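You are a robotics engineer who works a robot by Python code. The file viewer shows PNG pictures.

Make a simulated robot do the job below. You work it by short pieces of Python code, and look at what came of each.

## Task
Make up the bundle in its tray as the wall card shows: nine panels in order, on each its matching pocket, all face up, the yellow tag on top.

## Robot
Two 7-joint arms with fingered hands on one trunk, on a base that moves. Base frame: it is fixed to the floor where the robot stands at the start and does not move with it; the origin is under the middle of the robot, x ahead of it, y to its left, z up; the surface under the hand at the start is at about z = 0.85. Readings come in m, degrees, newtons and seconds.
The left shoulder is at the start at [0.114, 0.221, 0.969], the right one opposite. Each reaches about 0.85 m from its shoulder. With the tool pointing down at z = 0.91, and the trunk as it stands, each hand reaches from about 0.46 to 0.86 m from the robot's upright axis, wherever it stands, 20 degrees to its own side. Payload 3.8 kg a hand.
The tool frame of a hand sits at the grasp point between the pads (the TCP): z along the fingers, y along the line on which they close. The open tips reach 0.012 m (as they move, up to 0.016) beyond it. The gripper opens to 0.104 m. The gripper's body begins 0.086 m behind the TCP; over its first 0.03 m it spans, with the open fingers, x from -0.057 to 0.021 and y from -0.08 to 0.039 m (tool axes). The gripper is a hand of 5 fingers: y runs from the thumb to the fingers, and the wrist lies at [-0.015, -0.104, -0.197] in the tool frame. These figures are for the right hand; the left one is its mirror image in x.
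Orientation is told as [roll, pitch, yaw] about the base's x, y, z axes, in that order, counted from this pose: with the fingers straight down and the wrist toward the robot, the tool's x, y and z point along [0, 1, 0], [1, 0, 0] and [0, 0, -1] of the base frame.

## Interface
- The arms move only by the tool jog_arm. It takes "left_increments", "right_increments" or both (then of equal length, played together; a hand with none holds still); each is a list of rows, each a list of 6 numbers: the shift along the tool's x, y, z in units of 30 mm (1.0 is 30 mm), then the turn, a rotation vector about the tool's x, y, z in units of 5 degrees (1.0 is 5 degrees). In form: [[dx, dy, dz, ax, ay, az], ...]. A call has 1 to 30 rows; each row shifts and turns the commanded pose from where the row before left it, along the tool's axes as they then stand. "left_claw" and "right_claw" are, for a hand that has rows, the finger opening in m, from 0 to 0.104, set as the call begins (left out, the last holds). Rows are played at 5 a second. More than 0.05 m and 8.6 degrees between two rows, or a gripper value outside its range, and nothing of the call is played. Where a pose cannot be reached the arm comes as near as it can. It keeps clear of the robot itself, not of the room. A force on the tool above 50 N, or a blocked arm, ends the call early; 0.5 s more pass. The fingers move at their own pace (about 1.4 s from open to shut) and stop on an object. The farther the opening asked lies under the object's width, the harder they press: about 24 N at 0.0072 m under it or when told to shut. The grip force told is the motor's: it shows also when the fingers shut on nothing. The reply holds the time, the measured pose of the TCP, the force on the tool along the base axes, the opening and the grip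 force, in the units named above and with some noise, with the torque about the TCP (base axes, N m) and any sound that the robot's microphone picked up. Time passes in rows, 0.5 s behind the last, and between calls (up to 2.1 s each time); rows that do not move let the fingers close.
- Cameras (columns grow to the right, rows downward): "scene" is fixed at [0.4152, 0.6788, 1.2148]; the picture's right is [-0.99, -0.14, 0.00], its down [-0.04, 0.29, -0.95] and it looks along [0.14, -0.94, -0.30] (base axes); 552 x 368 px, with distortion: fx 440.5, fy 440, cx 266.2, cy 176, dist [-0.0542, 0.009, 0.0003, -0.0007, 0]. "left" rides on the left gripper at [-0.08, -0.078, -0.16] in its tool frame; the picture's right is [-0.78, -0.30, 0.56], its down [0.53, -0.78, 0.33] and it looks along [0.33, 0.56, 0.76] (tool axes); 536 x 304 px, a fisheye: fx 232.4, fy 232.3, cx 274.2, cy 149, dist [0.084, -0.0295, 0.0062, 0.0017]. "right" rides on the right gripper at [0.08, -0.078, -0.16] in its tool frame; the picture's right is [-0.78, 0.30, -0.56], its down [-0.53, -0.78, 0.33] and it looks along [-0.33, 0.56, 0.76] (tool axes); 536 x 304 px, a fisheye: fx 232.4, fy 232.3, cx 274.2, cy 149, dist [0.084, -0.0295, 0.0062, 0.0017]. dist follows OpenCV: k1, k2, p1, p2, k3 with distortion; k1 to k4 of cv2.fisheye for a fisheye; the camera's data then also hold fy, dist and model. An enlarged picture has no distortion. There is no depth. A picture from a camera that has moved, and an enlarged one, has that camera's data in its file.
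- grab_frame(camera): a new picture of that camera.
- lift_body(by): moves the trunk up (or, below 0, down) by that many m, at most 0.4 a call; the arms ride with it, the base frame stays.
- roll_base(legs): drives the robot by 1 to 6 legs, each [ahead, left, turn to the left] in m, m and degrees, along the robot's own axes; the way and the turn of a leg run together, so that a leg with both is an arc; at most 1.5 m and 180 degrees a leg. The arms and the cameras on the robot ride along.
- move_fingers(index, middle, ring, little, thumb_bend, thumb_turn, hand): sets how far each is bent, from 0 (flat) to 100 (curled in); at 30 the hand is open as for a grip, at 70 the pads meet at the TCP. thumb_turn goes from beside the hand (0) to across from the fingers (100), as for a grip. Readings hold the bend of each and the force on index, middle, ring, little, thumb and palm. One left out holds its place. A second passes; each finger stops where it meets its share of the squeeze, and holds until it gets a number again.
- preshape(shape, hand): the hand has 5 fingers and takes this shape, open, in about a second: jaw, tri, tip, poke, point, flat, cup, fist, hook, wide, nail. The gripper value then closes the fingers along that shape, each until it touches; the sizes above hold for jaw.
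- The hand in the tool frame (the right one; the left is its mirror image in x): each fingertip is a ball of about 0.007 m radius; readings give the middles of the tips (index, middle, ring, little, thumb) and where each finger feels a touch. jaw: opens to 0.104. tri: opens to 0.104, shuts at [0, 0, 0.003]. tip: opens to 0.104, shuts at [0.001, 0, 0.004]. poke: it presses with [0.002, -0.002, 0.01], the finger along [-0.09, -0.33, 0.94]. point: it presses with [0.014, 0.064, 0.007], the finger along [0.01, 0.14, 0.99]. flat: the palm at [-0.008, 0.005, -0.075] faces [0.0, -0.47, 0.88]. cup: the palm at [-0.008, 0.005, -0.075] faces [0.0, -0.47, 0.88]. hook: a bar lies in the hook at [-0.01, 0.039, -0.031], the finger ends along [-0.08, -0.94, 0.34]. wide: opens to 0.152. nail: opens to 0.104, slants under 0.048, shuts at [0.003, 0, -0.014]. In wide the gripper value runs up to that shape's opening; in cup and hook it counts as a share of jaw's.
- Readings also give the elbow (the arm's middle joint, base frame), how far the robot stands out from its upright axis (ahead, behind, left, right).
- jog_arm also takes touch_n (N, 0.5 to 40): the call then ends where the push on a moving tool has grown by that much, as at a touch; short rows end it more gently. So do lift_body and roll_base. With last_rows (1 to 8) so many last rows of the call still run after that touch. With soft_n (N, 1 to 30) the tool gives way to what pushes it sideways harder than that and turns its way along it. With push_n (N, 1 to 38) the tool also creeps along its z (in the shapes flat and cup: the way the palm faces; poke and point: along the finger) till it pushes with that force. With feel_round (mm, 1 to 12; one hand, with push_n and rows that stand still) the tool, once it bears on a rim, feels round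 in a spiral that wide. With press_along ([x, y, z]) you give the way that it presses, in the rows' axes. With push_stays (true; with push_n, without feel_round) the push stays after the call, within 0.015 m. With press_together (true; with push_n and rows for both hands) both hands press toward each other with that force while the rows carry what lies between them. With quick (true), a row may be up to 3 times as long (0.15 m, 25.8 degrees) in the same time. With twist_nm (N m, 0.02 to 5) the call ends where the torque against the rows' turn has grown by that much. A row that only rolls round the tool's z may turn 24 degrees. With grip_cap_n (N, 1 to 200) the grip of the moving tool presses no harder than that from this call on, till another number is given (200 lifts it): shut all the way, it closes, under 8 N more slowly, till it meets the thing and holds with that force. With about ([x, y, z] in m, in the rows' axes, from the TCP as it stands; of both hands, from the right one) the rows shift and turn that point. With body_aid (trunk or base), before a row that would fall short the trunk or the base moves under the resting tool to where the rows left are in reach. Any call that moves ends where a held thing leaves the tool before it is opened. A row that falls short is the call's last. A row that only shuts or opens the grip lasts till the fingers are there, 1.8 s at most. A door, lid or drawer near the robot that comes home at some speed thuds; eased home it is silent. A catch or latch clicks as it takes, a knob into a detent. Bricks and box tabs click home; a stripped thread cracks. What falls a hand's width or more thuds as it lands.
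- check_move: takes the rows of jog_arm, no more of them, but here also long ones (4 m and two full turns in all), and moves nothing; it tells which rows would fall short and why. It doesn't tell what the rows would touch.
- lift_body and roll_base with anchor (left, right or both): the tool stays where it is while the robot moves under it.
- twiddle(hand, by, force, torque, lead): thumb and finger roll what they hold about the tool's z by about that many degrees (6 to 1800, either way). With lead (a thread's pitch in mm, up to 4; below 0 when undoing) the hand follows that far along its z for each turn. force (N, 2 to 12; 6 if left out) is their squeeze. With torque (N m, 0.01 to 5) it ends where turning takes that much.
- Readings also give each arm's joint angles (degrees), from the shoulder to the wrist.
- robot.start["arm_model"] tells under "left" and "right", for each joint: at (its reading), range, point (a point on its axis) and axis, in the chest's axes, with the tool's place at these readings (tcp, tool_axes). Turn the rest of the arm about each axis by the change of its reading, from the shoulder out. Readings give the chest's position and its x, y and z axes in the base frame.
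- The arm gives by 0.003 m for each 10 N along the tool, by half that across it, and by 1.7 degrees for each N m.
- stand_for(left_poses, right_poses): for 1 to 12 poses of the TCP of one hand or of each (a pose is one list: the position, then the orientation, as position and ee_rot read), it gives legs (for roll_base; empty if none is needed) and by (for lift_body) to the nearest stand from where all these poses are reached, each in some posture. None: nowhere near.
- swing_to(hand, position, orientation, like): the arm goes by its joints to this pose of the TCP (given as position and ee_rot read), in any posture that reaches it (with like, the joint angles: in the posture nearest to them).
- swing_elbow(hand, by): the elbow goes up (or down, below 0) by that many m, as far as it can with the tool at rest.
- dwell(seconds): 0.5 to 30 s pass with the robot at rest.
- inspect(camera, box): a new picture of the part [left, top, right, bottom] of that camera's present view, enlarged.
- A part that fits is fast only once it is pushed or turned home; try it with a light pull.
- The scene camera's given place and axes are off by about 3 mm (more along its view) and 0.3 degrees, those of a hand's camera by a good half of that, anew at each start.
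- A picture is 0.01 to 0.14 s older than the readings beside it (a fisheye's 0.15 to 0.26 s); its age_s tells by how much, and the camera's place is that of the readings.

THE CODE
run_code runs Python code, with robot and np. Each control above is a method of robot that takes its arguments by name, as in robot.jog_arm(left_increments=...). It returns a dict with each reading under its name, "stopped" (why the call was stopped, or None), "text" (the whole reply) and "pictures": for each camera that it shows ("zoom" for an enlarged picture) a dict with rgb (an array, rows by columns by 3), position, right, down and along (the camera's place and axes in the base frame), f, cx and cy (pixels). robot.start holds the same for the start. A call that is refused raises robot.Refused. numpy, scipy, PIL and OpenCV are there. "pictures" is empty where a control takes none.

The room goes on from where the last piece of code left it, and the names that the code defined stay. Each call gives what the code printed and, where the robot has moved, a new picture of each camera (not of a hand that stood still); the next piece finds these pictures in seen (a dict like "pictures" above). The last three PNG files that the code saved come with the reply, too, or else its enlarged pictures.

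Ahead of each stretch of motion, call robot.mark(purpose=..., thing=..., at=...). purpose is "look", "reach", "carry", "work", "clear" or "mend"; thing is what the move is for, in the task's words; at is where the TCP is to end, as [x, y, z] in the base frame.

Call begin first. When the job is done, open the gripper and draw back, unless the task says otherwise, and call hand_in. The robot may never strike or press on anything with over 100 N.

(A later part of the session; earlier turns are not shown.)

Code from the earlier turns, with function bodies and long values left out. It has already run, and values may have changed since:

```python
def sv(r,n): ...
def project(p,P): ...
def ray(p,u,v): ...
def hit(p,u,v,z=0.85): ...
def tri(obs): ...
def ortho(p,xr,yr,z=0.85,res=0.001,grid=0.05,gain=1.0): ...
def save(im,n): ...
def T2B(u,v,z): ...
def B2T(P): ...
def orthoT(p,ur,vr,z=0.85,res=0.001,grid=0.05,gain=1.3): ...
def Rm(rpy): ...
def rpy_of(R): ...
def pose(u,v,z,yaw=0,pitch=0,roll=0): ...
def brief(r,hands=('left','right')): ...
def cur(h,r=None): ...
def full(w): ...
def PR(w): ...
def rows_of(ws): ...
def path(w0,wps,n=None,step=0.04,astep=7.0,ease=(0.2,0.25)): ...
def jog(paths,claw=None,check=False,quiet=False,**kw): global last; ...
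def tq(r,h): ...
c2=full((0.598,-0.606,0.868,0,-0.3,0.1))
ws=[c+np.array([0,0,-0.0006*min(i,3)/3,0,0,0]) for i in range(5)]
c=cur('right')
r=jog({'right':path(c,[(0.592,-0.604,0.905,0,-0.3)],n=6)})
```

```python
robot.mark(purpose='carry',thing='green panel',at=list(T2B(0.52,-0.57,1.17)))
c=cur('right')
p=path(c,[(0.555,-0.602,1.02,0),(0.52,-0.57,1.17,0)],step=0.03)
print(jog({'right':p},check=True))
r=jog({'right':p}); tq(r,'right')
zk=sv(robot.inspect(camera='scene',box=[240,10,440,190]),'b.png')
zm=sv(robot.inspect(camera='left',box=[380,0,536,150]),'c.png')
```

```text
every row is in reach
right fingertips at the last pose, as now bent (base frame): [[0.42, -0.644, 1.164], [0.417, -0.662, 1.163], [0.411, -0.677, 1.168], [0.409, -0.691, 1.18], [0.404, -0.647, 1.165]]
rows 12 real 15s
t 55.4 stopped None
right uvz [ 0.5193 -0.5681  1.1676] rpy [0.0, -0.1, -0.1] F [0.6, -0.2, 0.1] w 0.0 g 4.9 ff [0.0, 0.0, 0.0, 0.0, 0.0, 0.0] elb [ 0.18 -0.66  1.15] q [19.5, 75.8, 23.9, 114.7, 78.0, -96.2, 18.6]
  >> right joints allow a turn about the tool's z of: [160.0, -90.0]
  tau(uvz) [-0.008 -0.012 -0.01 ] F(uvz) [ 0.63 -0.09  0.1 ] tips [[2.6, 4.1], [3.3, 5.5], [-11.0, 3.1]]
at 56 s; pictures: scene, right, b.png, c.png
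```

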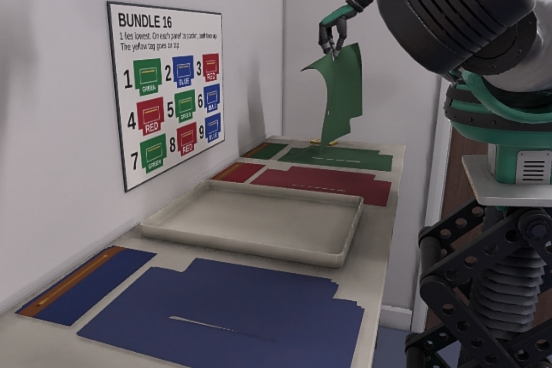

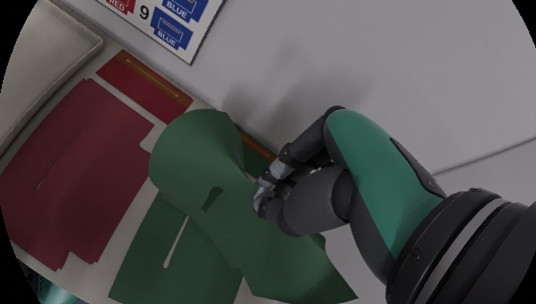

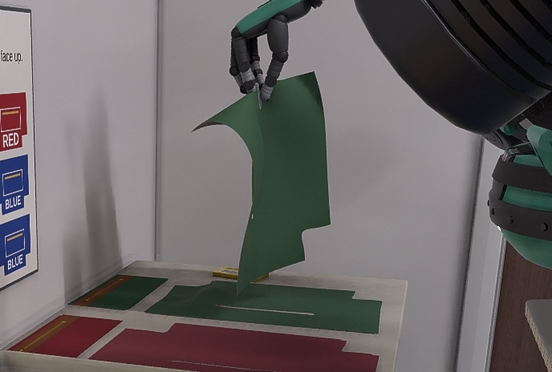

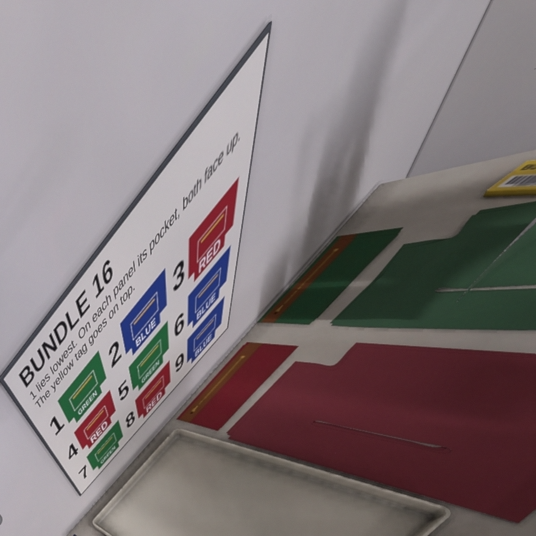

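```python
zk=sv(robot.inspect(camera='scene',box=[270,20,410,160]),'b.png')
zj=sv(robot.inspect(camera='right',box=[130,90,380,304]),'a.png')
zj2=sv(robot.inspect(camera='right',box=[90,150,260,304]),'c.png')
```

```text
at 58 s; pictures: b.png, a.png, c.png
```

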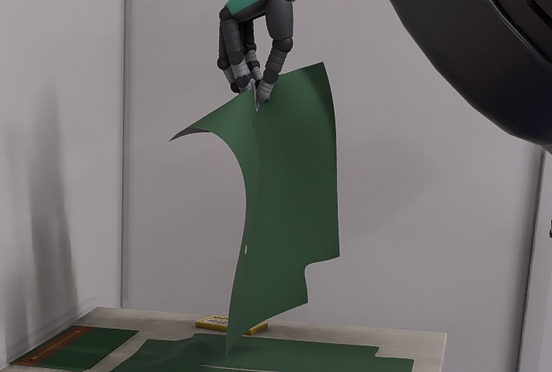

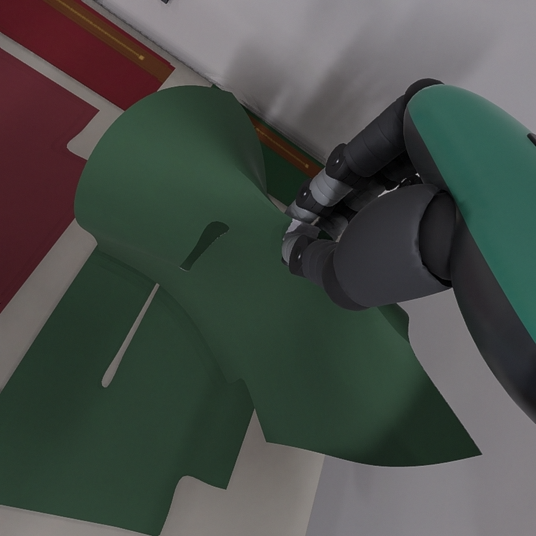

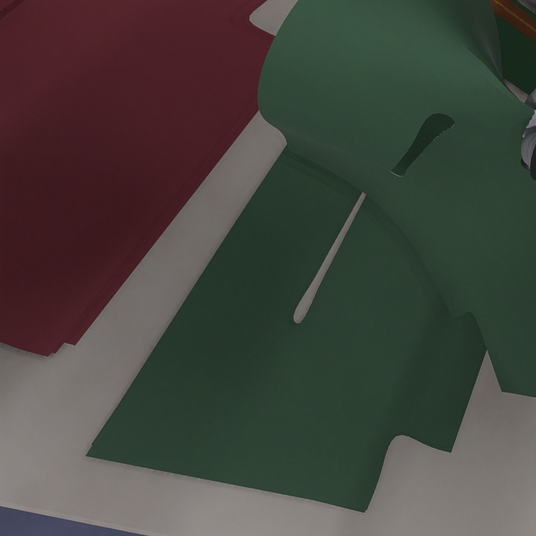

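```python
for k,o in {'tab far':[(zk,323,62),(zj,482,454)],'tab near':[(zk,339,256),(zj,266,441)],'near right':[(zk,307,302),(zj,228,380)],'near left':[(zk,226,352),(zj,97,246)],'far left':[(zk,169,141),(zj,230,91)]}.items():
    X,e=tri(o); print(k,B2T(X).round(3),(B2T(X)-cur('right')[:3]).round(3),np.round(e,4))
```

```text
tab far [ 0.454 -0.651  1.207] [-0.065 -0.083  0.04 ] [0.0002 0.0002]
tab near [ 0.426 -0.688  0.981] [-0.094 -0.12  -0.187] [0.0001 0.0001]
near right [ 0.458 -0.66   0.927] [-0.062 -0.092 -0.24 ] [0.0001 0.0001]
near left [ 0.522 -0.497  0.898] [ 0.003  0.071 -0.269] [0.0023 0.0023]
far left [ 0.595 -0.506  1.124] [ 0.076  0.062 -0.043] [0.0029 0.0029]
at 58 s; pictures: none, as the robot has not moved
```

```python
robot.mark(purpose='carry',thing='green panel',at=list(T2B(0.65,-0.048,0.87)))
c=cur('right')
p=path(c,[(0.48,-0.30,1.185,8),(0.44,-0.08,1.175,18),(0.43,-0.02,1.14,20)],step=0.032,ease=(0.25,0.35))
t=jog({'right':p},check=True); print(t)
if t.startswith('every'):
    r=jog({'right':p}); tq(r,'right')
    zk=sv(robot.inspect(camera='scene',box=[130,20,430,280]),'b.png')
    zm=sv(robot.inspect(camera='left',box=[350,40,536,260]),'c.png')
```

```text
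every row is in reach
right fingertips at the last pose, as now bent (base frame): [[0.424, -0.087, 1.135], [0.427, -0.105, 1.134], [0.427, -0.121, 1.139], [0.43, -0.135, 1.151], [0.41, -0.096, 1.136]]
rows 24 real 20s
t 63.8 stopped None
right uvz [ 0.4309 -0.0186  1.1372] rpy [0.2, 0.0, 19.7] F [-0.5, 0.5, -0.4] w 0.0 g 5.4 ff [0.1, 0.1, 0.1, 0.0, 0.0, 0.1] elb [ 0.41 -0.39  1.29] q [111.2, 8.4, -77.4, 113.6, 73.6, -94.6, 85.1]
  >> right joints allow a turn about the tool's z of: [110.0, -190.0]
  tau(uvz) [-0.003  0.02   0.03 ] F(uvz) [-0.58  0.41 -0.4 ] tips [[2.6, 4.1], [3.3, 5.5], [-11.0, 3.1]]
at 64 s; pictures: scene, right, b.png, c.png
```

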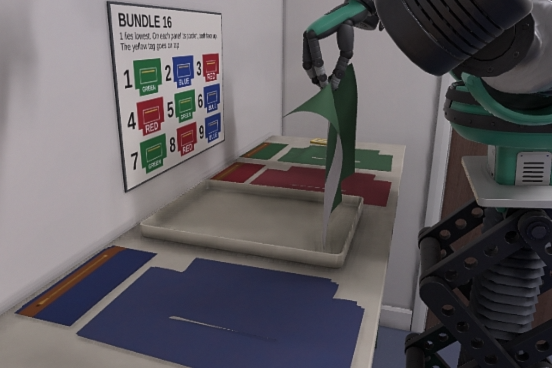

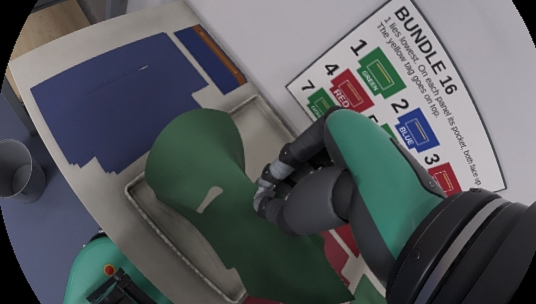

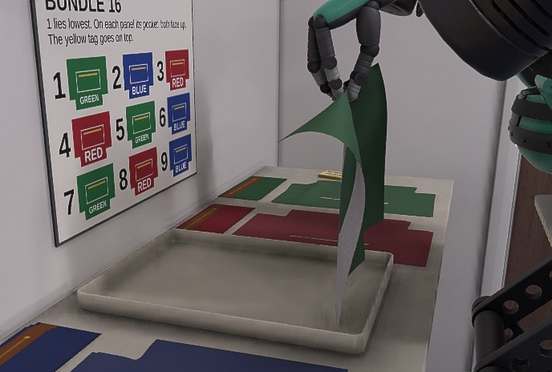

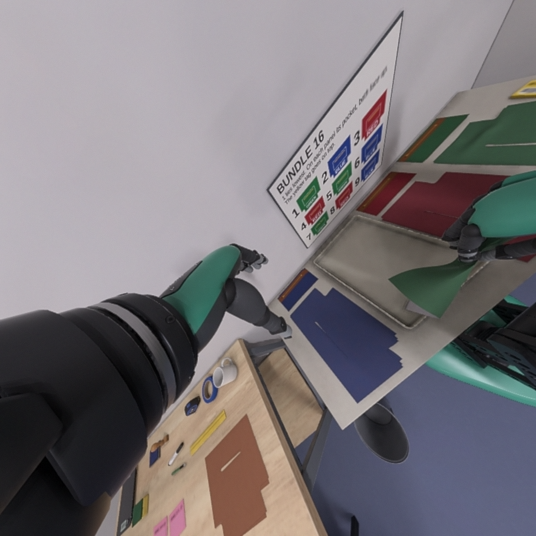

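```python
zk=sv(robot.inspect(camera='scene',box=[280,170,400,270]),'b.png')
zm=sv(robot.inspect(camera='left',box=[455,110,536,210]),'c.png')
zj=sv(robot.inspect(camera='right',box=[110,150,290,304]),'a.png')
```

```text
at 65 s; pictures: b.png, c.png, a.png
```

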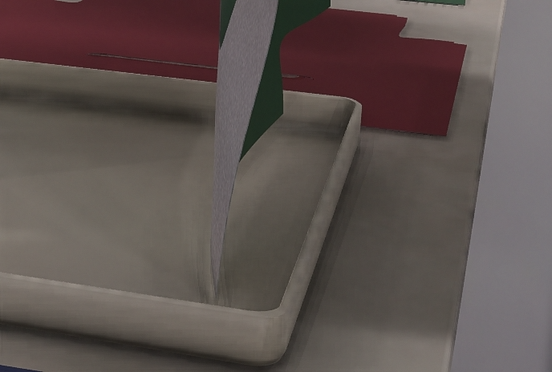

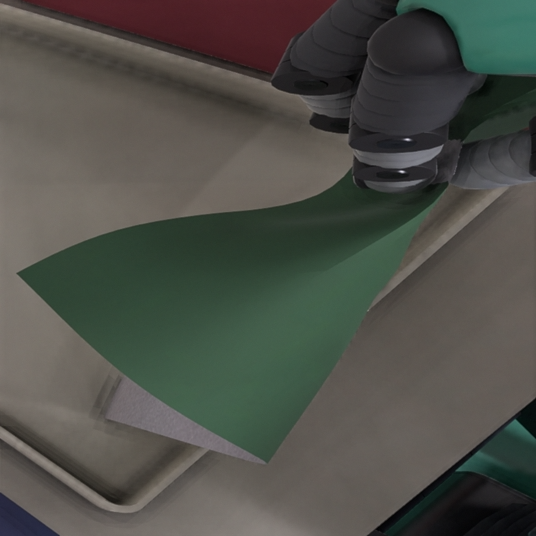

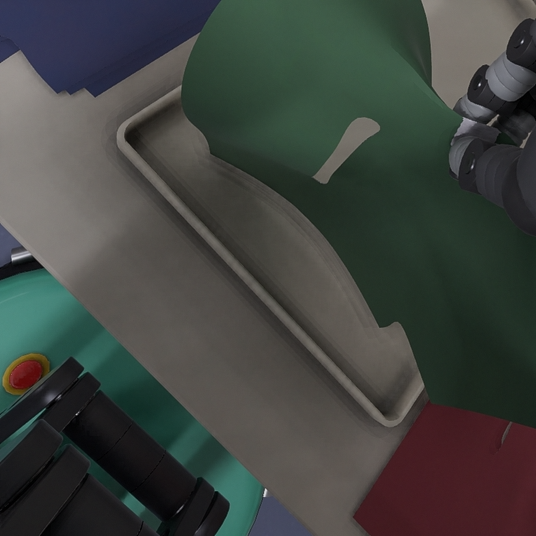

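```python
for k,o in {'near left':[(zk,214,303),(zm,106,419),(zj,211,152)],'near right':[(zk,283,115),(zj,380,328)],'rim nl':[(zk,281,312),(zm,123,510),(zj,120,135)],'rim nr':[(zk,358,101),(zj,393,425)]}.items():
    X,e=tri(o); print(k,B2T(X).round(3),(B2T(X)-cur('right')[:3]).round(3),np.round(e,4))
save(orthoT(zj,(0.33,0.50),(-0.22,0.12),z=0.881,res=0.0004,gain=1.5,grid=0.02),'a.png')
```

```text
near left [0.411 0.045 0.858] [-0.02   0.063 -0.279] [0.0019 0.0025 0.0008]
near right [ 0.408 -0.131  0.891] [-0.023 -0.112 -0.247] [0.0007 0.0007]
rim nl [0.376 0.09  0.881] [-0.055  0.108 -0.257] [0.0007 0.001  0.0004]
rim nr [ 0.372 -0.185  0.884] [-0.059 -0.167 -0.253] [0. 0.]
at 65 s; pictures: a.png
```

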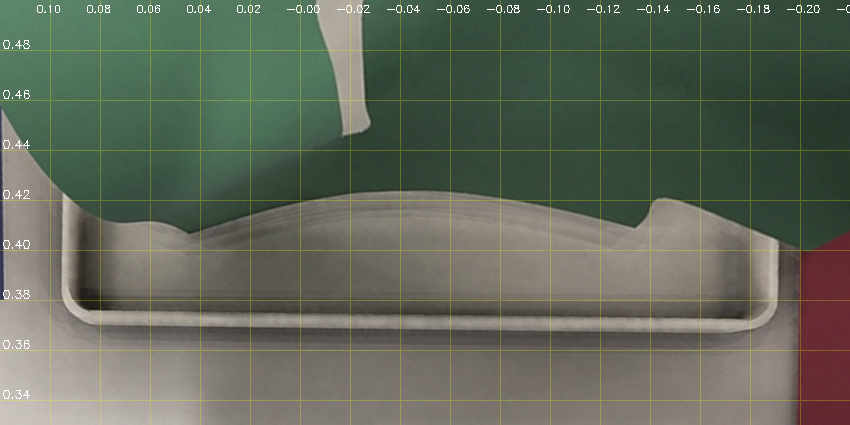

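```python
c=cur('right')
p=path(c,[(0.417,0.0,1.135,20),(0.422,-0.005,1.118,18),(0.452,-0.022,1.09,12),(0.50,-0.036,1.05,6)],step=0.016,ease=(0.2,0.25))
t=jog({'right':p},check=True); print(t)
if t.startswith('every'):
    r=jog({'right':p}); tq(r,'right')
    zk=sv(robot.inspect(camera='scene',box=[130,60,430,280]),'b.png')
    zj=sv(robot.inspect(camera='right',box=[40,100,300,304]),'a.png')
    save(orthoT(zj,(0.33,0.55),(-0.22,0.12),z=0.855,res=0.0004,gain=1.5,grid=0.02),'a.png')
```

```text
every row is in reach
right fingertips at the last pose, as now bent (base frame): [[0.49, -0.117, 1.048], [0.489, -0.135, 1.047], [0.485, -0.151, 1.052], [0.485, -0.165, 1.064], [0.475, -0.122, 1.049]]
rows 12 real 10s
t 67.6 stopped None
right uvz [ 0.502  -0.0387  1.0531] rpy [-0.4, 0.0, 6.3] F [0.6, 0.0, -0.3] w 0.0 g 5.0 ff [0.0, 0.0, 0.1, 0.0, 0.0, 0.1] elb [ 0.42 -0.39  1.25] q [104.7, 9.7, -89.2, 108.8, 62.7, -91.5, 92.6]
  >> right joints allow a turn about the tool's z of: [100.0, -200.0]
  tau(uvz) [0.036 0.027 0.02 ] F(uvz) [ 0.59  0.1  -0.3 ] tips [[2.6, 4.1], [3.3, 5.5], [-11.0, 3.1]]
at 68 s; pictures: scene, right, b.png, a.png
```

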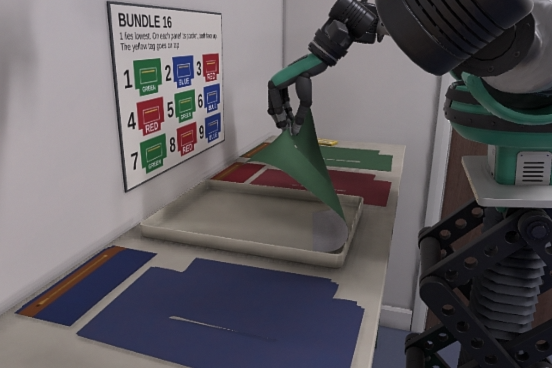

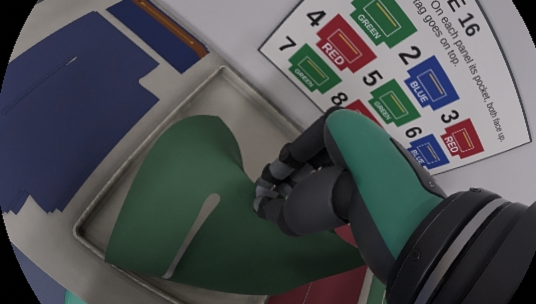

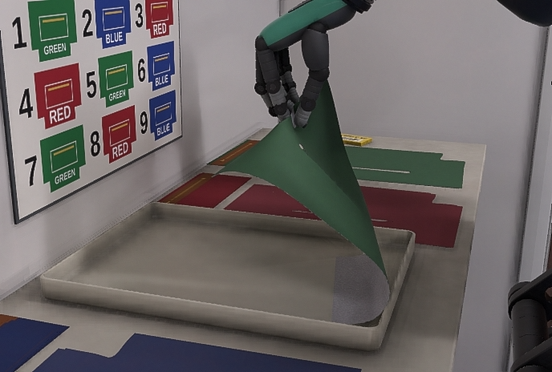

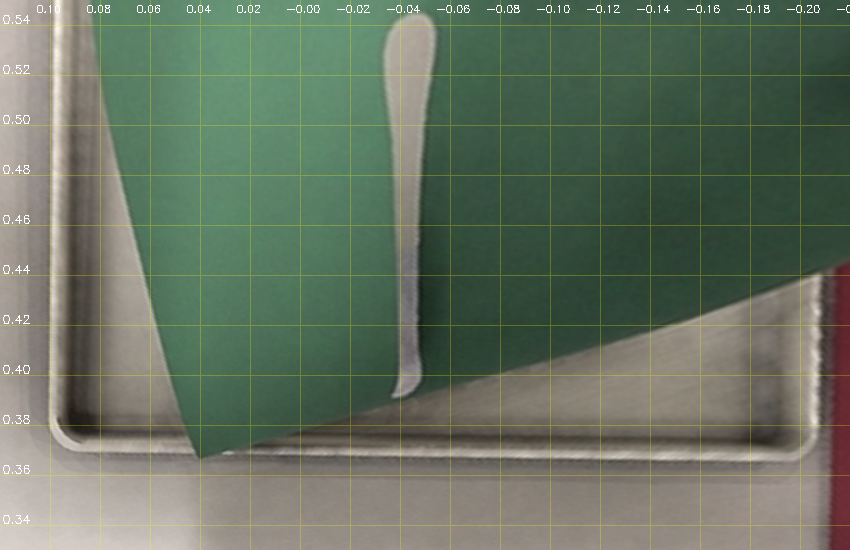

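```python
c=cur('right')
p=path(c,[(0.57,-0.042,1.055,3),(0.625,-0.042,1.045,1)],step=0.02,ease=(0.2,0.25))
r=jog({'right':p}); tq(r,'right')
zk=sv(robot.inspect(camera='scene',box=[130,60,430,280]),'b.png')
zm=sv(robot.inspect(camera='left',box=[350,60,536,240]),'c.png')
```

```text
rows 8 real 8s
t 69.9 stopped None
right uvz [ 0.6238 -0.0417  1.0419] rpy [-0.1, -0.2, 1.2] F [0.5, 0.2, 0.2] w 0.0 g 4.5 ff [0.1, 0.0, 0.1, 0.1, 0.0, 0.0] elb [ 0.43 -0.37  1.24] q [101.8, 6.2, -91.4, 84.6, 60.3, -82.5, 80.0]
  >> right joints allow a turn about the tool's z of: [60.0, -120.0]
  tau(uvz) [ 0.    0.   -0.01] F(uvz) [0.46 0.28 0.2 ] tips [[2.6, 4.1], [3.3, 5.5], [-11.0, 3.1]]
at 70 s; pictures: scene, right, b.png, c.png
```

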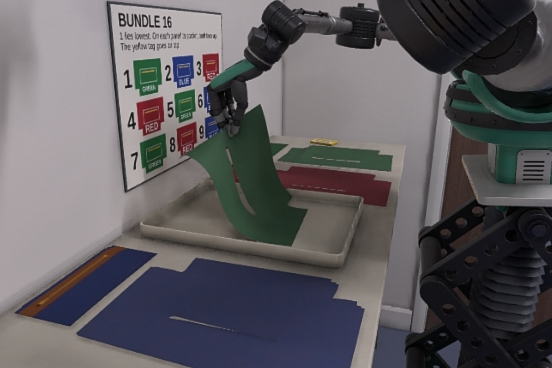

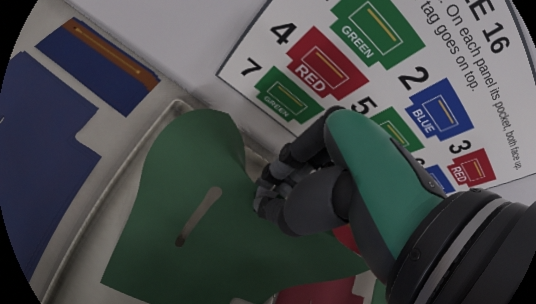

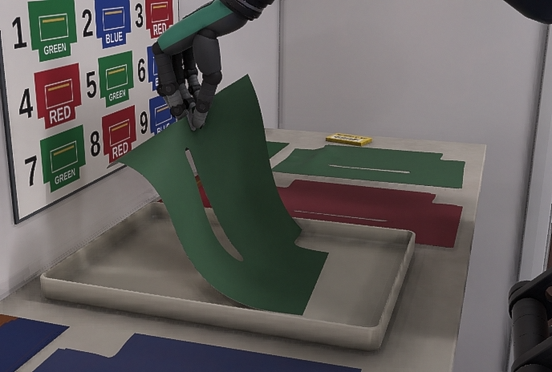

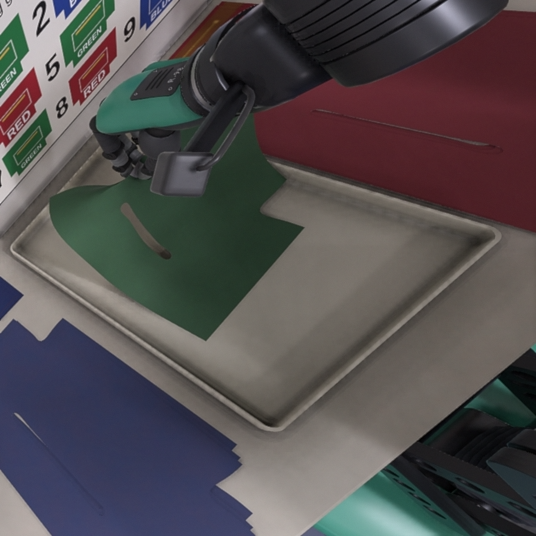

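```python
def viewT(cam,ur,vr,z,name,res=0.0005,grid=0.02,gain=1.5):
    # enlarge the part of the picture that holds this table patch, and lay it flat
    p=robot.grab_frame(camera=cam)['pictures'][cam]
    P=np.array([T2B(u,v,z) for u in np.linspace(*ur,6) for v in np.linspace(*vr,6)])
    uv=project(p,P); H,W=p['rgb'].shape[:2]
    b=[int(max(0,uv[:,0].min())),int(max(0,uv[:,1].min())),int(min(W,uv[:,0].max())),int(min(H,uv[:,1].max()))]
    q=robot.inspect(camera=cam,box=b)['pictures']['zoom']
    im=orthoT(q,ur,vr,z=z,res=res,gain=gain,grid=grid)
    if name: save(im,name)
    return q
q=viewT('left',(0.35,0.79),(-0.22,0.12),0.855,'a.png')
q=viewT('right',(0.35,0.79),(-0.22,0.12),0.855,'b.png')
print(B2T(hit(zk,303,314,0.855)),B2T(hit(zk,328,253,0.855)))
```

```text
[0.46511618 0.03266021 0.855     ] [ 0.47775214 -0.15099804  0.855     ]
at 71 s; pictures: a.png, b.png
```

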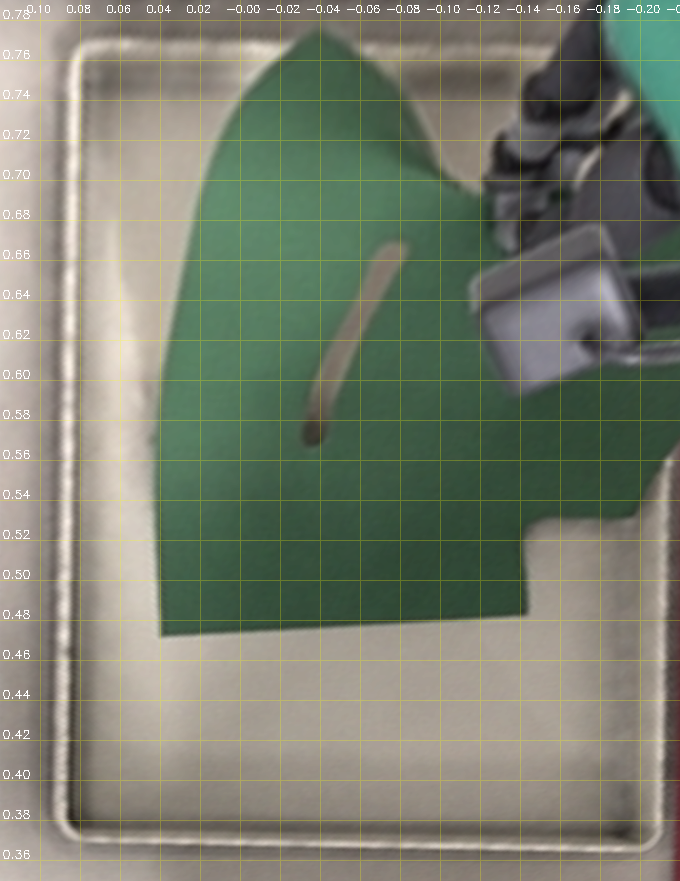

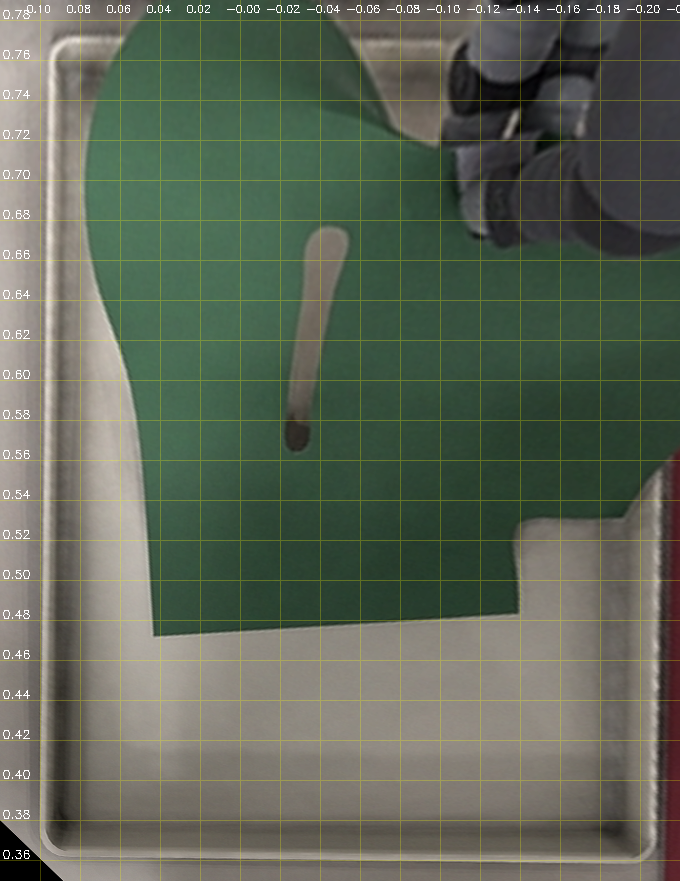

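```python
c=cur('right')
p=path(c,[(0.525,-0.022,1.04,0)],step=0.02,ease=(0.25,0.3))
r=jog({'right':p}); tq(r,'right')
zk=sv(robot.inspect(camera='scene',box=[130,60,430,280]),'b.png')
q=viewT('right',(0.35,0.60),(-0.22,0.12),0.855,'a.png')
```

```text
rows 7 real 9s
t 72.6 stopped None
right uvz [ 0.525  -0.0223  1.0437] rpy [0.0, 0.0, -0.4] F [-0.2, -0.1, -0.2] w 0.0 g 5.1 ff [0.0, 0.1, 0.0, 0.0, 0.1, 0.1] elb [ 0.43 -0.36  1.25] q [103.7, 4.5, -91.0, 100.3, 61.7, -92.3, 96.1]
  >> right joints allow a turn about the tool's z of: [80.0, -180.0]
  tau(uvz) [ 0.003 -0.02   0.03 ] F(uvz) [-0.18 -0.13 -0.2 ] tips [[2.6, 4.1], [3.3, 5.5], [-11.0, 3.1]]
at 73 s; pictures: scene, right, b.png, a.png
```

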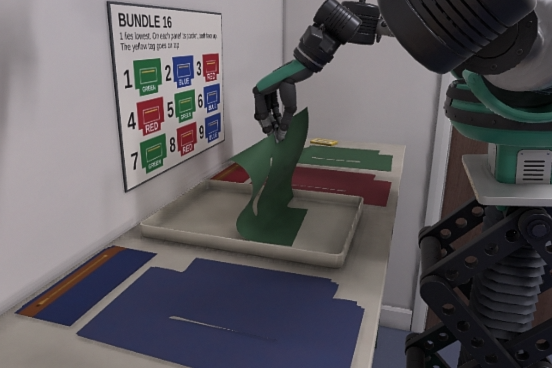

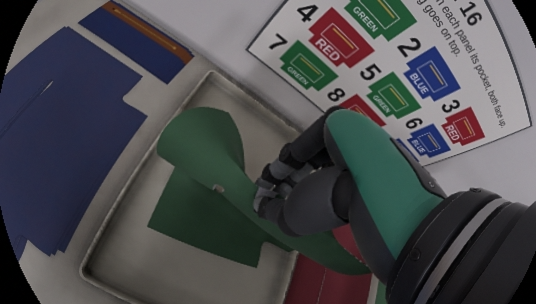

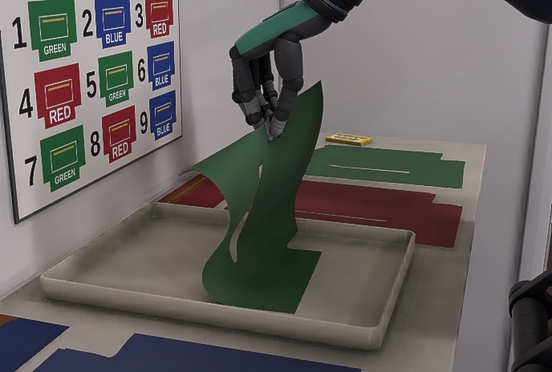

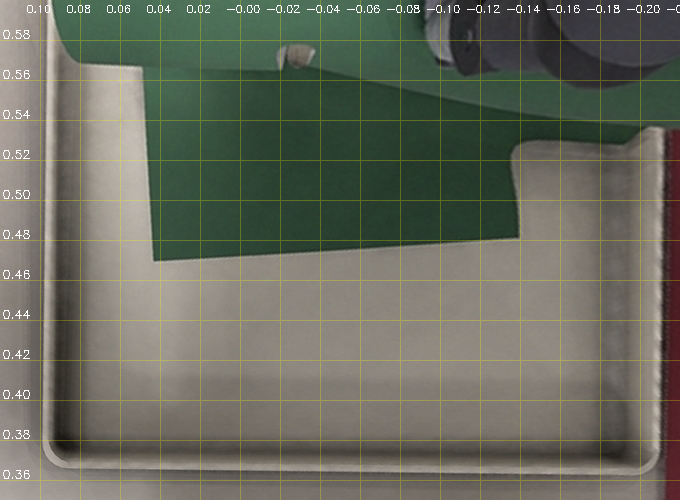

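```python
c=cur('right')
p=path(c,[(0.48,-0.016,1.08,0),(0.43,-0.012,1.092,0)],step=0.02,ease=(0.25,0.3))
t=jog({'right':p},check=True); print(t)
if t.startswith('every'):
    r=jog({'right':p}); tq(r,'right')
    zk=sv(robot.inspect(camera='scene',box=[130,60,430,280]),'b.png')
    q=viewT('right',(0.35,0.60),(-0.22,0.12),0.855,'a.png')
```

```text
every row is in reach
right fingertips at the last pose, as now bent (base frame): [[0.426, -0.079, 1.087], [0.423, -0.097, 1.086], [0.417, -0.113, 1.091], [0.416, -0.127, 1.103], [0.41, -0.083, 1.088]]
rows 8 real 11s
t 74.7 stopped None
right uvz [ 0.4307 -0.0105  1.0922] rpy [0.0, 0.0, 0.1] F [0.4, -0.1, 0.8] w 0.0 g 4.8 ff [0.0, 0.0, 0.0, 0.0, 0.1, 0.1] elb [ 0.41 -0.34  1.3 ] q [113.3, 0.4, -86.5, 109.8, 73.4, -99.3, 107.6]
  >> right joints allow a turn about the tool's z of: [80.0, -220.0]
  tau(uvz) [ 0.023 -0.016  0.   ] F(uvz) [ 0.41 -0.03  0.8 ] tips [[2.6, 4.1], [3.3, 5.5], [-11.0, 3.1]]
at 75 s; pictures: scene, right, b.png, a.png
```

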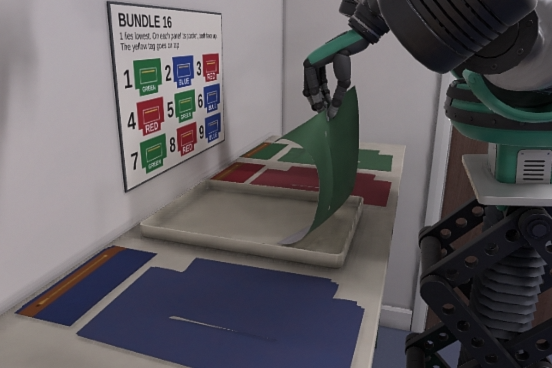

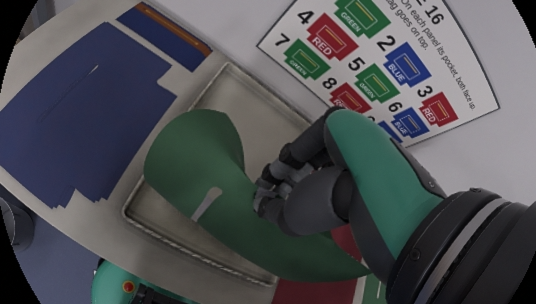

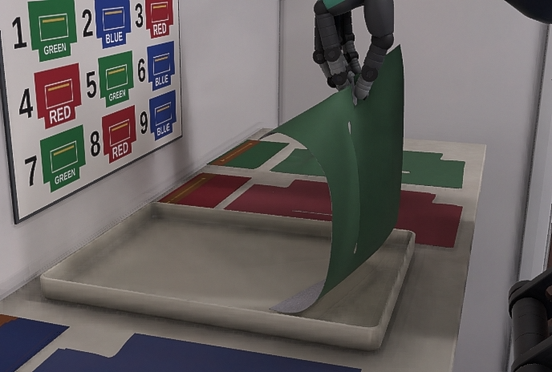

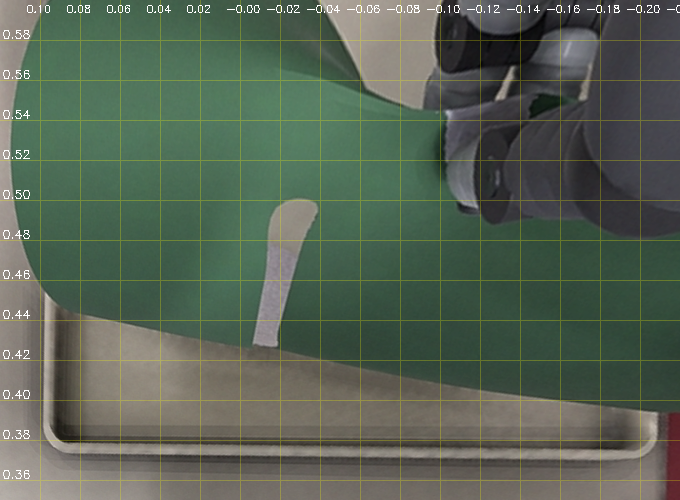

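```python
robot.mark(purpose='mend',thing='green panel',at=list(T2B(0.365,-0.005,1.14)))
c=cur('right')
p=path(c,[(0.43,-0.008,1.16,10),(0.395,-0.005,1.182,18),(0.365,-0.003,1.17,20),(0.365,-0.003,1.14,20)],step=0.018,ease=(0.2,0.25))
t=jog({'right':p},check=True); print(t)
if t.startswith('every'):
    r=jog({'right':p}); tq(r,'right')
    zk=sv(robot.inspect(camera='scene',box=[170,40,450,290]),'b.png')
```

```text
right hand would fall short: row 9 (row 9: the arm would meet the robot's body; short by 0.015 m and 1.0 degrees; another posture of the arm reaches the last pose; with body_aid the robot looks for a place from which the rows are in reach)
right fingertips at the last pose, as now bent (base frame): [[0.36, -0.06, 1.135], [0.363, -0.078, 1.134], [0.363, -0.094, 1.138], [0.367, -0.108, 1.15], [0.347, -0.069, 1.136]]
at 75 s; pictures: scene
```

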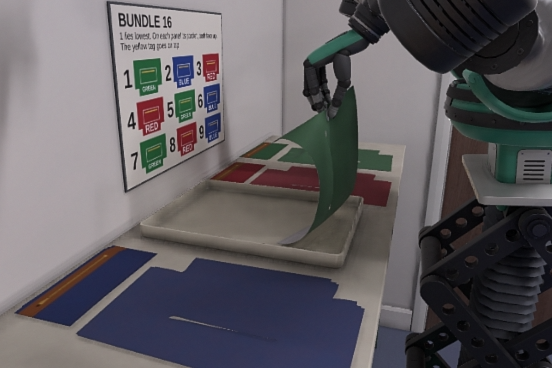

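```python
for pit,uu in [(12,0.37),(18,0.372),(25,0.375)]:
    p=path(c,[(0.43,-0.008,1.16,10,pit/2),(0.398,-0.005,1.182,18,pit),(uu,-0.003,1.17,20,pit),(uu,-0.003,1.142,20,pit)],step=0.018,ease=(0.2,0.25))
    t=jog({'right':p},check=True); print(pit,t.split('\n')[0])
    if t.startswith('every'): break
if t.startswith('every'):
    r=jog({'right':p}); tq(r,'right')
    zk=sv(robot.inspect(camera='scene',box=[170,40,450,290]),'b.png')
```

```text
12 every row is in reach
rows 12 real 12s
t 78.7 stopped None
right uvz [ 0.3702 -0.0017  1.1418] rpy [0.3, 12.3, 19.8] F [-1.0, -0.5, -1.4] w 0.0 g 5.0 ff [0.0, 0.1, 0.1, 0.1, 0.0, 0.0] elb [ 0.4  -0.36  1.33] q [119.7, 2.7, -79.8, 108.3, 92.2, -91.3, 88.2]
  >> right joints allow a turn about the tool's z of: [80.0, -180.0]
  tau(uvz) [-0.005  0.03  -0.01 ] F(uvz) [-0.9  -0.66 -1.4 ] tips [[2.6, 4.1], [3.3, 5.5], [-11.0, 3.1]]
at 79 s; pictures: scene, right, b.png
```

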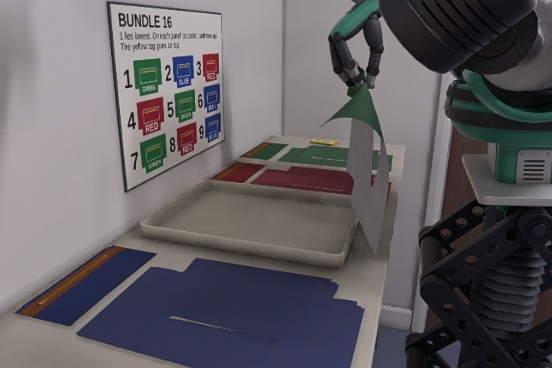

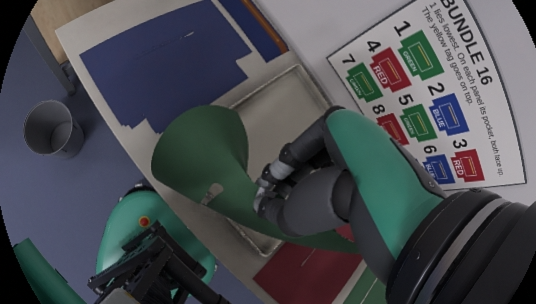

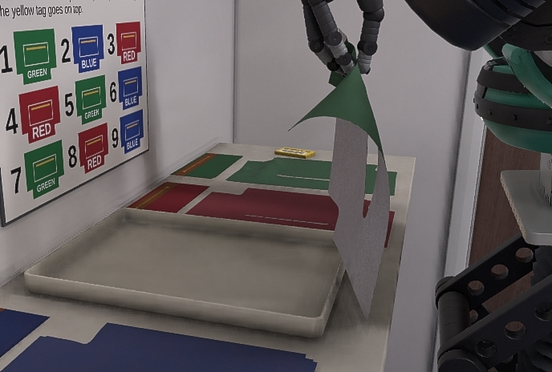

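```python
robot.mark(purpose='carry',thing='green panel',at=list(T2B(0.655,-0.042,0.872)))
c=cur('right')
p=path(c,[(0.415,-0.01,1.128,14,12),(0.47,-0.024,1.085,8,9),(0.52,-0.034,1.03,3,6)],step=0.02,ease=(0.2,0.25))
r=jog({'right':p}); tq(r,'right')
zk=sv(robot.inspect(camera='scene',box=[130,60,430,280]),'b.png')
q=viewT('right',(0.33,0.60),(-0.22,0.12),0.87,'a.png')
```

```text
rows 12 real 12s
t 81.5 stopped None
right uvz [ 0.5206 -0.0354  1.0297] rpy [0.0, 5.8, 3.3] F [-1.3, -0.6, 0.0] w 0.0 g 4.8 ff [0.0, 0.1, 0.0, 0.0, 0.0, 0.0] elb [ 0.42 -0.38  1.28] q [109.9, 7.7, -97.6, 101.1, 72.1, -82.2, 92.9]
  >> right joints allow a turn about the tool's z of: [80.0, -170.0]
  tau(uvz) [ 0.002 -0.01   0.01 ] F(uvz) [-1.18 -0.81  0.  ] tips [[2.6, 4.1], [3.3, 5.5], [-11.0, 3.1]]
at 82 s; pictures: scene, right, b.png, a.png
```

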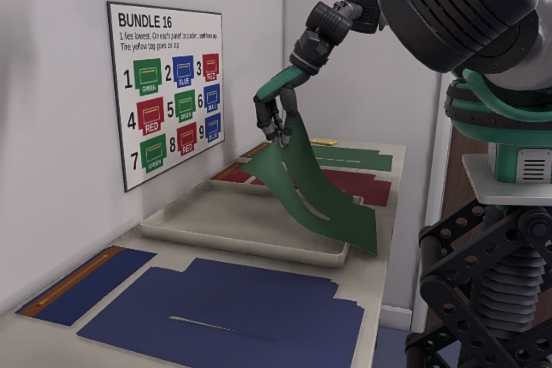

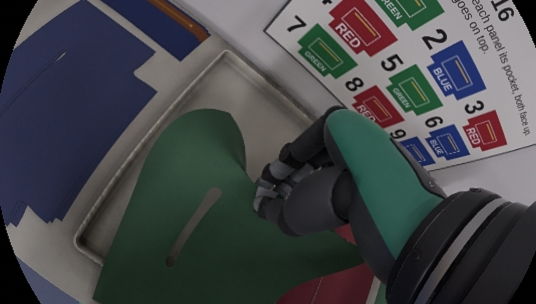

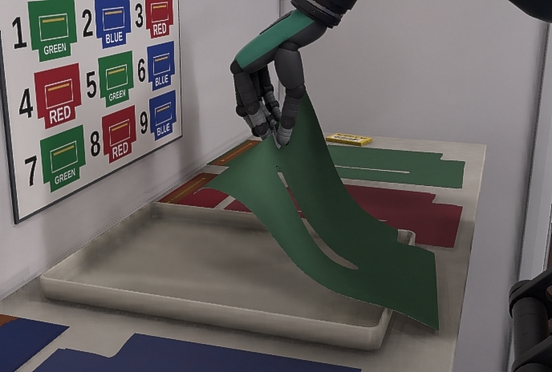

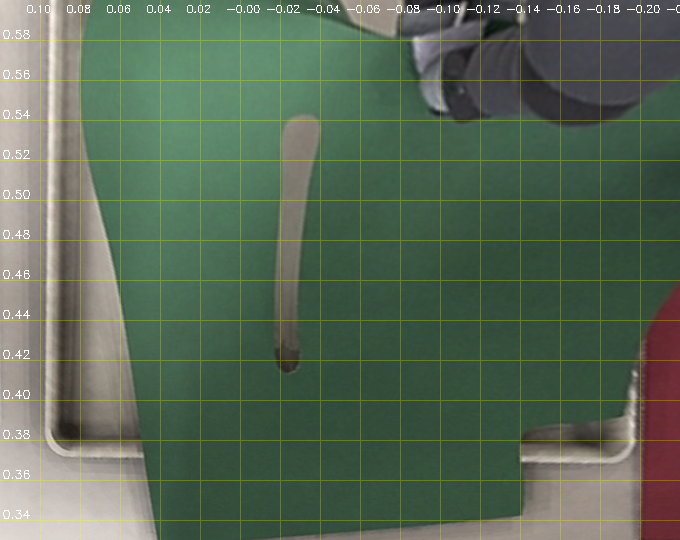

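```python
c=cur('right')
p=path(c,[(0.575,-0.032,0.97,-3,3),(0.62,-0.036,0.915,-6,0)],step=0.02,ease=(0.2,0.3))
r=jog({'right':p}); tq(r,'right')
zk=sv(robot.inspect(camera='scene',box=[130,120,430,290]),'b.png')
q=viewT('left',(0.33,0.79),(-0.22,0.12),0.865,'a.png')
```

```text
rows 10 real 11s
t 83.9 stopped None
right uvz [ 0.6177 -0.0346  0.9147] rpy [0.1, 0.0, -6.0] F [0.5, -0.5, 0.2] w 0.0 g 4.6 ff [0.0, 0.0, 0.0, 0.0, 0.1, 0.0] elb [ 0.43 -0.34  1.21] q [99.3, -0.9, -110.0, 80.1, 59.1, -72.0, 97.8]
  >> right joints allow a turn about the tool's z of: [50.0, -130.0]
  tau(uvz) [-0.005 -0.031  0.02 ] F(uvz) [ 0.58 -0.41  0.2 ] tips [[2.6, 4.1], [3.3, 5.5], [-11.0, 3.1]]
at 84 s; pictures: scene, right, b.png, a.png
```

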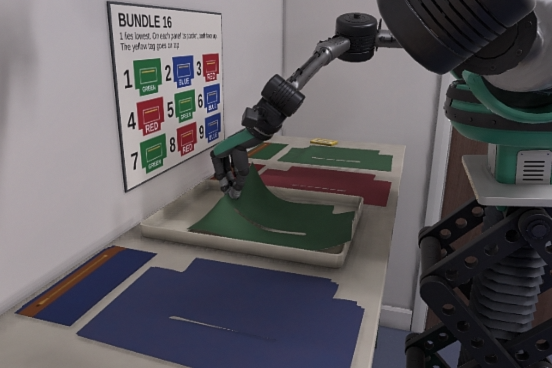

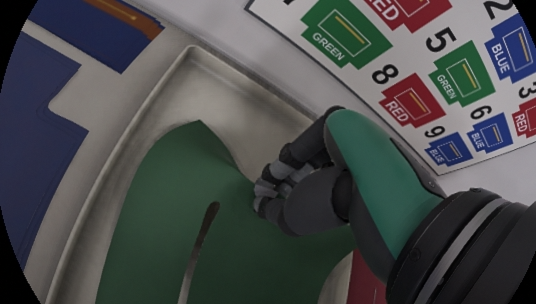

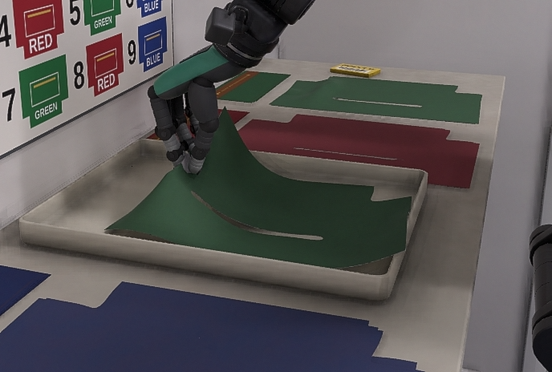

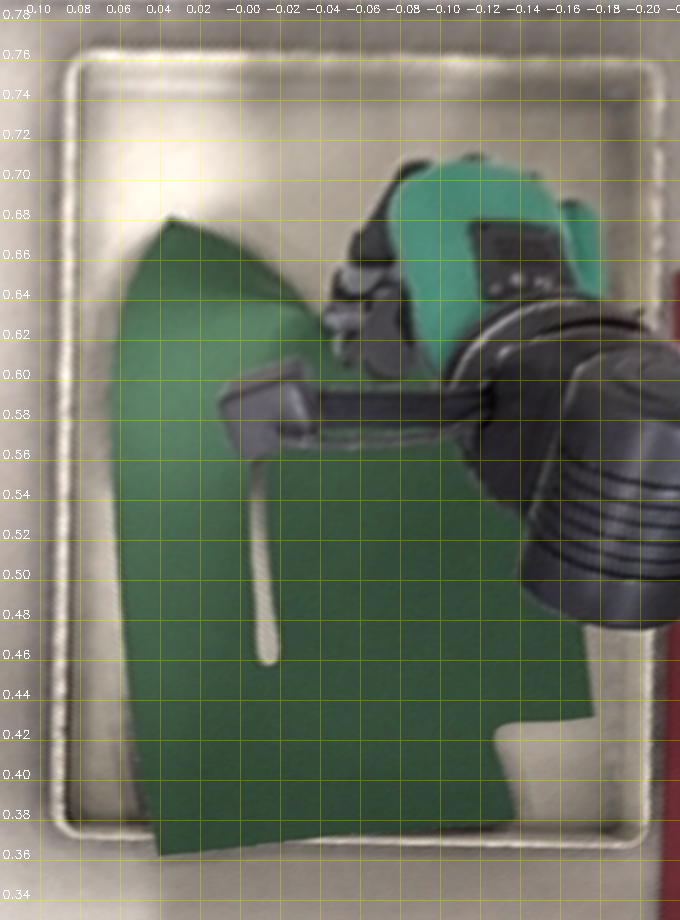

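```python
c=cur('right')
p=path(c,[(0.647,-0.04,0.917,-8,-10),(0.654,-0.042,0.895,-7,-10),(0.654,-0.042,0.874,-5,-4)],step=0.012,ease=(0.2,0.3))
r=jog({'right':p}); tq(r,'right')
zk=sv(robot.inspect(camera='scene',box=[130,120,430,290]),'b.png')
q=viewT('left',(0.33,0.79),(-0.22,0.12),0.857,'a.png')
```

```text
rows 8 real 10s
t 85.8 stopped None
right uvz [ 0.6559 -0.044   0.8727] rpy [-0.1, -4.3, -5.2] F [-0.5, 0.1, 0.8] w 0.0 g 4.8 ff [0.0, 0.1, 0.0, 0.0, 0.0, 0.1] elb [ 0.42 -0.34  1.17] q [90.9, -1.2, -109.2, 72.4, 47.9, -68.6, 95.3]
  >> right joints allow a turn about the tool's z of: [40.0, -60.0]
  tau(uvz) [ 0.01   0.002 -0.05 ] F(uvz) [-0.51  0.01  0.8 ] tips [[2.6, 4.1], [3.3, 5.5], [-11.0, 3.1]]
at 86 s; pictures: scene, right, b.png, a.png
```

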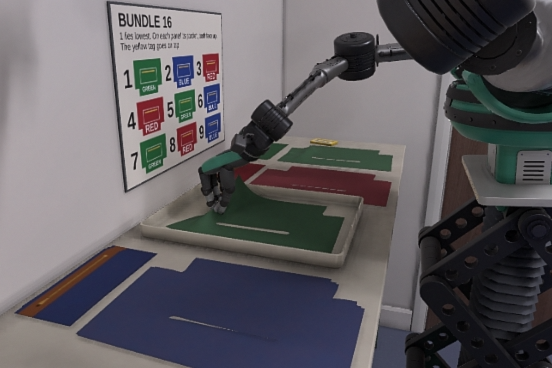

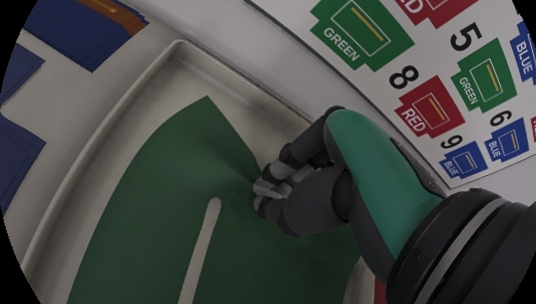

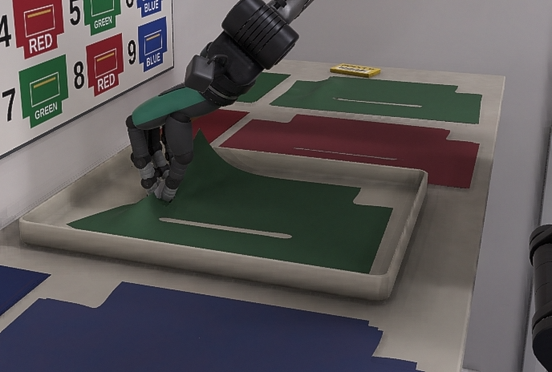

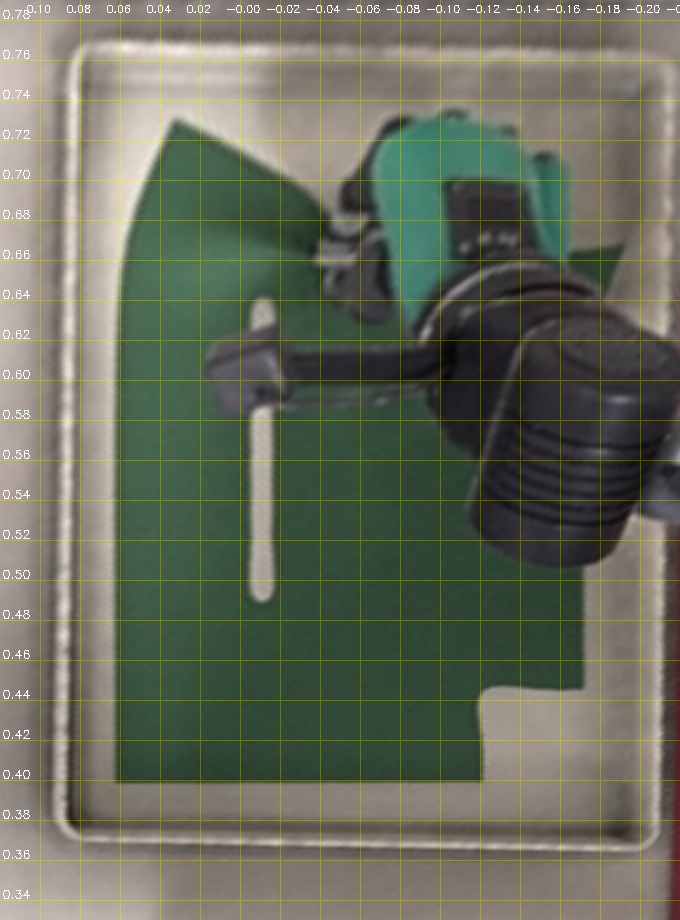

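```python
robot.mark(purpose='clear',thing='green panel',at=list(T2B(0.655,-0.044,0.90)))
c=cur('right'); c2=c.copy(); c2[2]=0.868; c2[4]=0; c3=c2.copy(); c3[2]=0.90
r=jog({'right':path(c,[c2],n=2)+[c2]*2+path(c2,[c3],n=3)[1:]},claw={'right':0.055}); tq(r,'right')
zk=sv(robot.inspect(camera='scene',box=[130,150,380,280]),'b.png')
q=viewT('right',(0.55,0.79),(-0.22,0.12),0.855,'a.png')
```

```text
rows 7 real 5s
t 87.6 stopped None
right uvz [ 0.6563 -0.0436  0.9022] rpy [-0.2, 0.2, -5.1] F [-0.4, 0.1, 0.6] w 0.0548 g 0.1 ff [0.1, 0.1, 0.0, 0.0, 0.1, 0.0] elb [ 0.42 -0.34  1.18] q [92.6, -0.2, -104.6, 71.7, 54.2, -70.9, 88.7]
  >> right joints allow a turn about the tool's z of: [40.0, -110.0]
  tau(uvz) [0.003 0.041 0.01 ] F(uvz) [-0.41  0.03  0.6 ] tips [[35.4, 4.4], [36.0, 4.4], [-34.9, 3.5]]
at 88 s; pictures: scene, right, b.png, a.png
```

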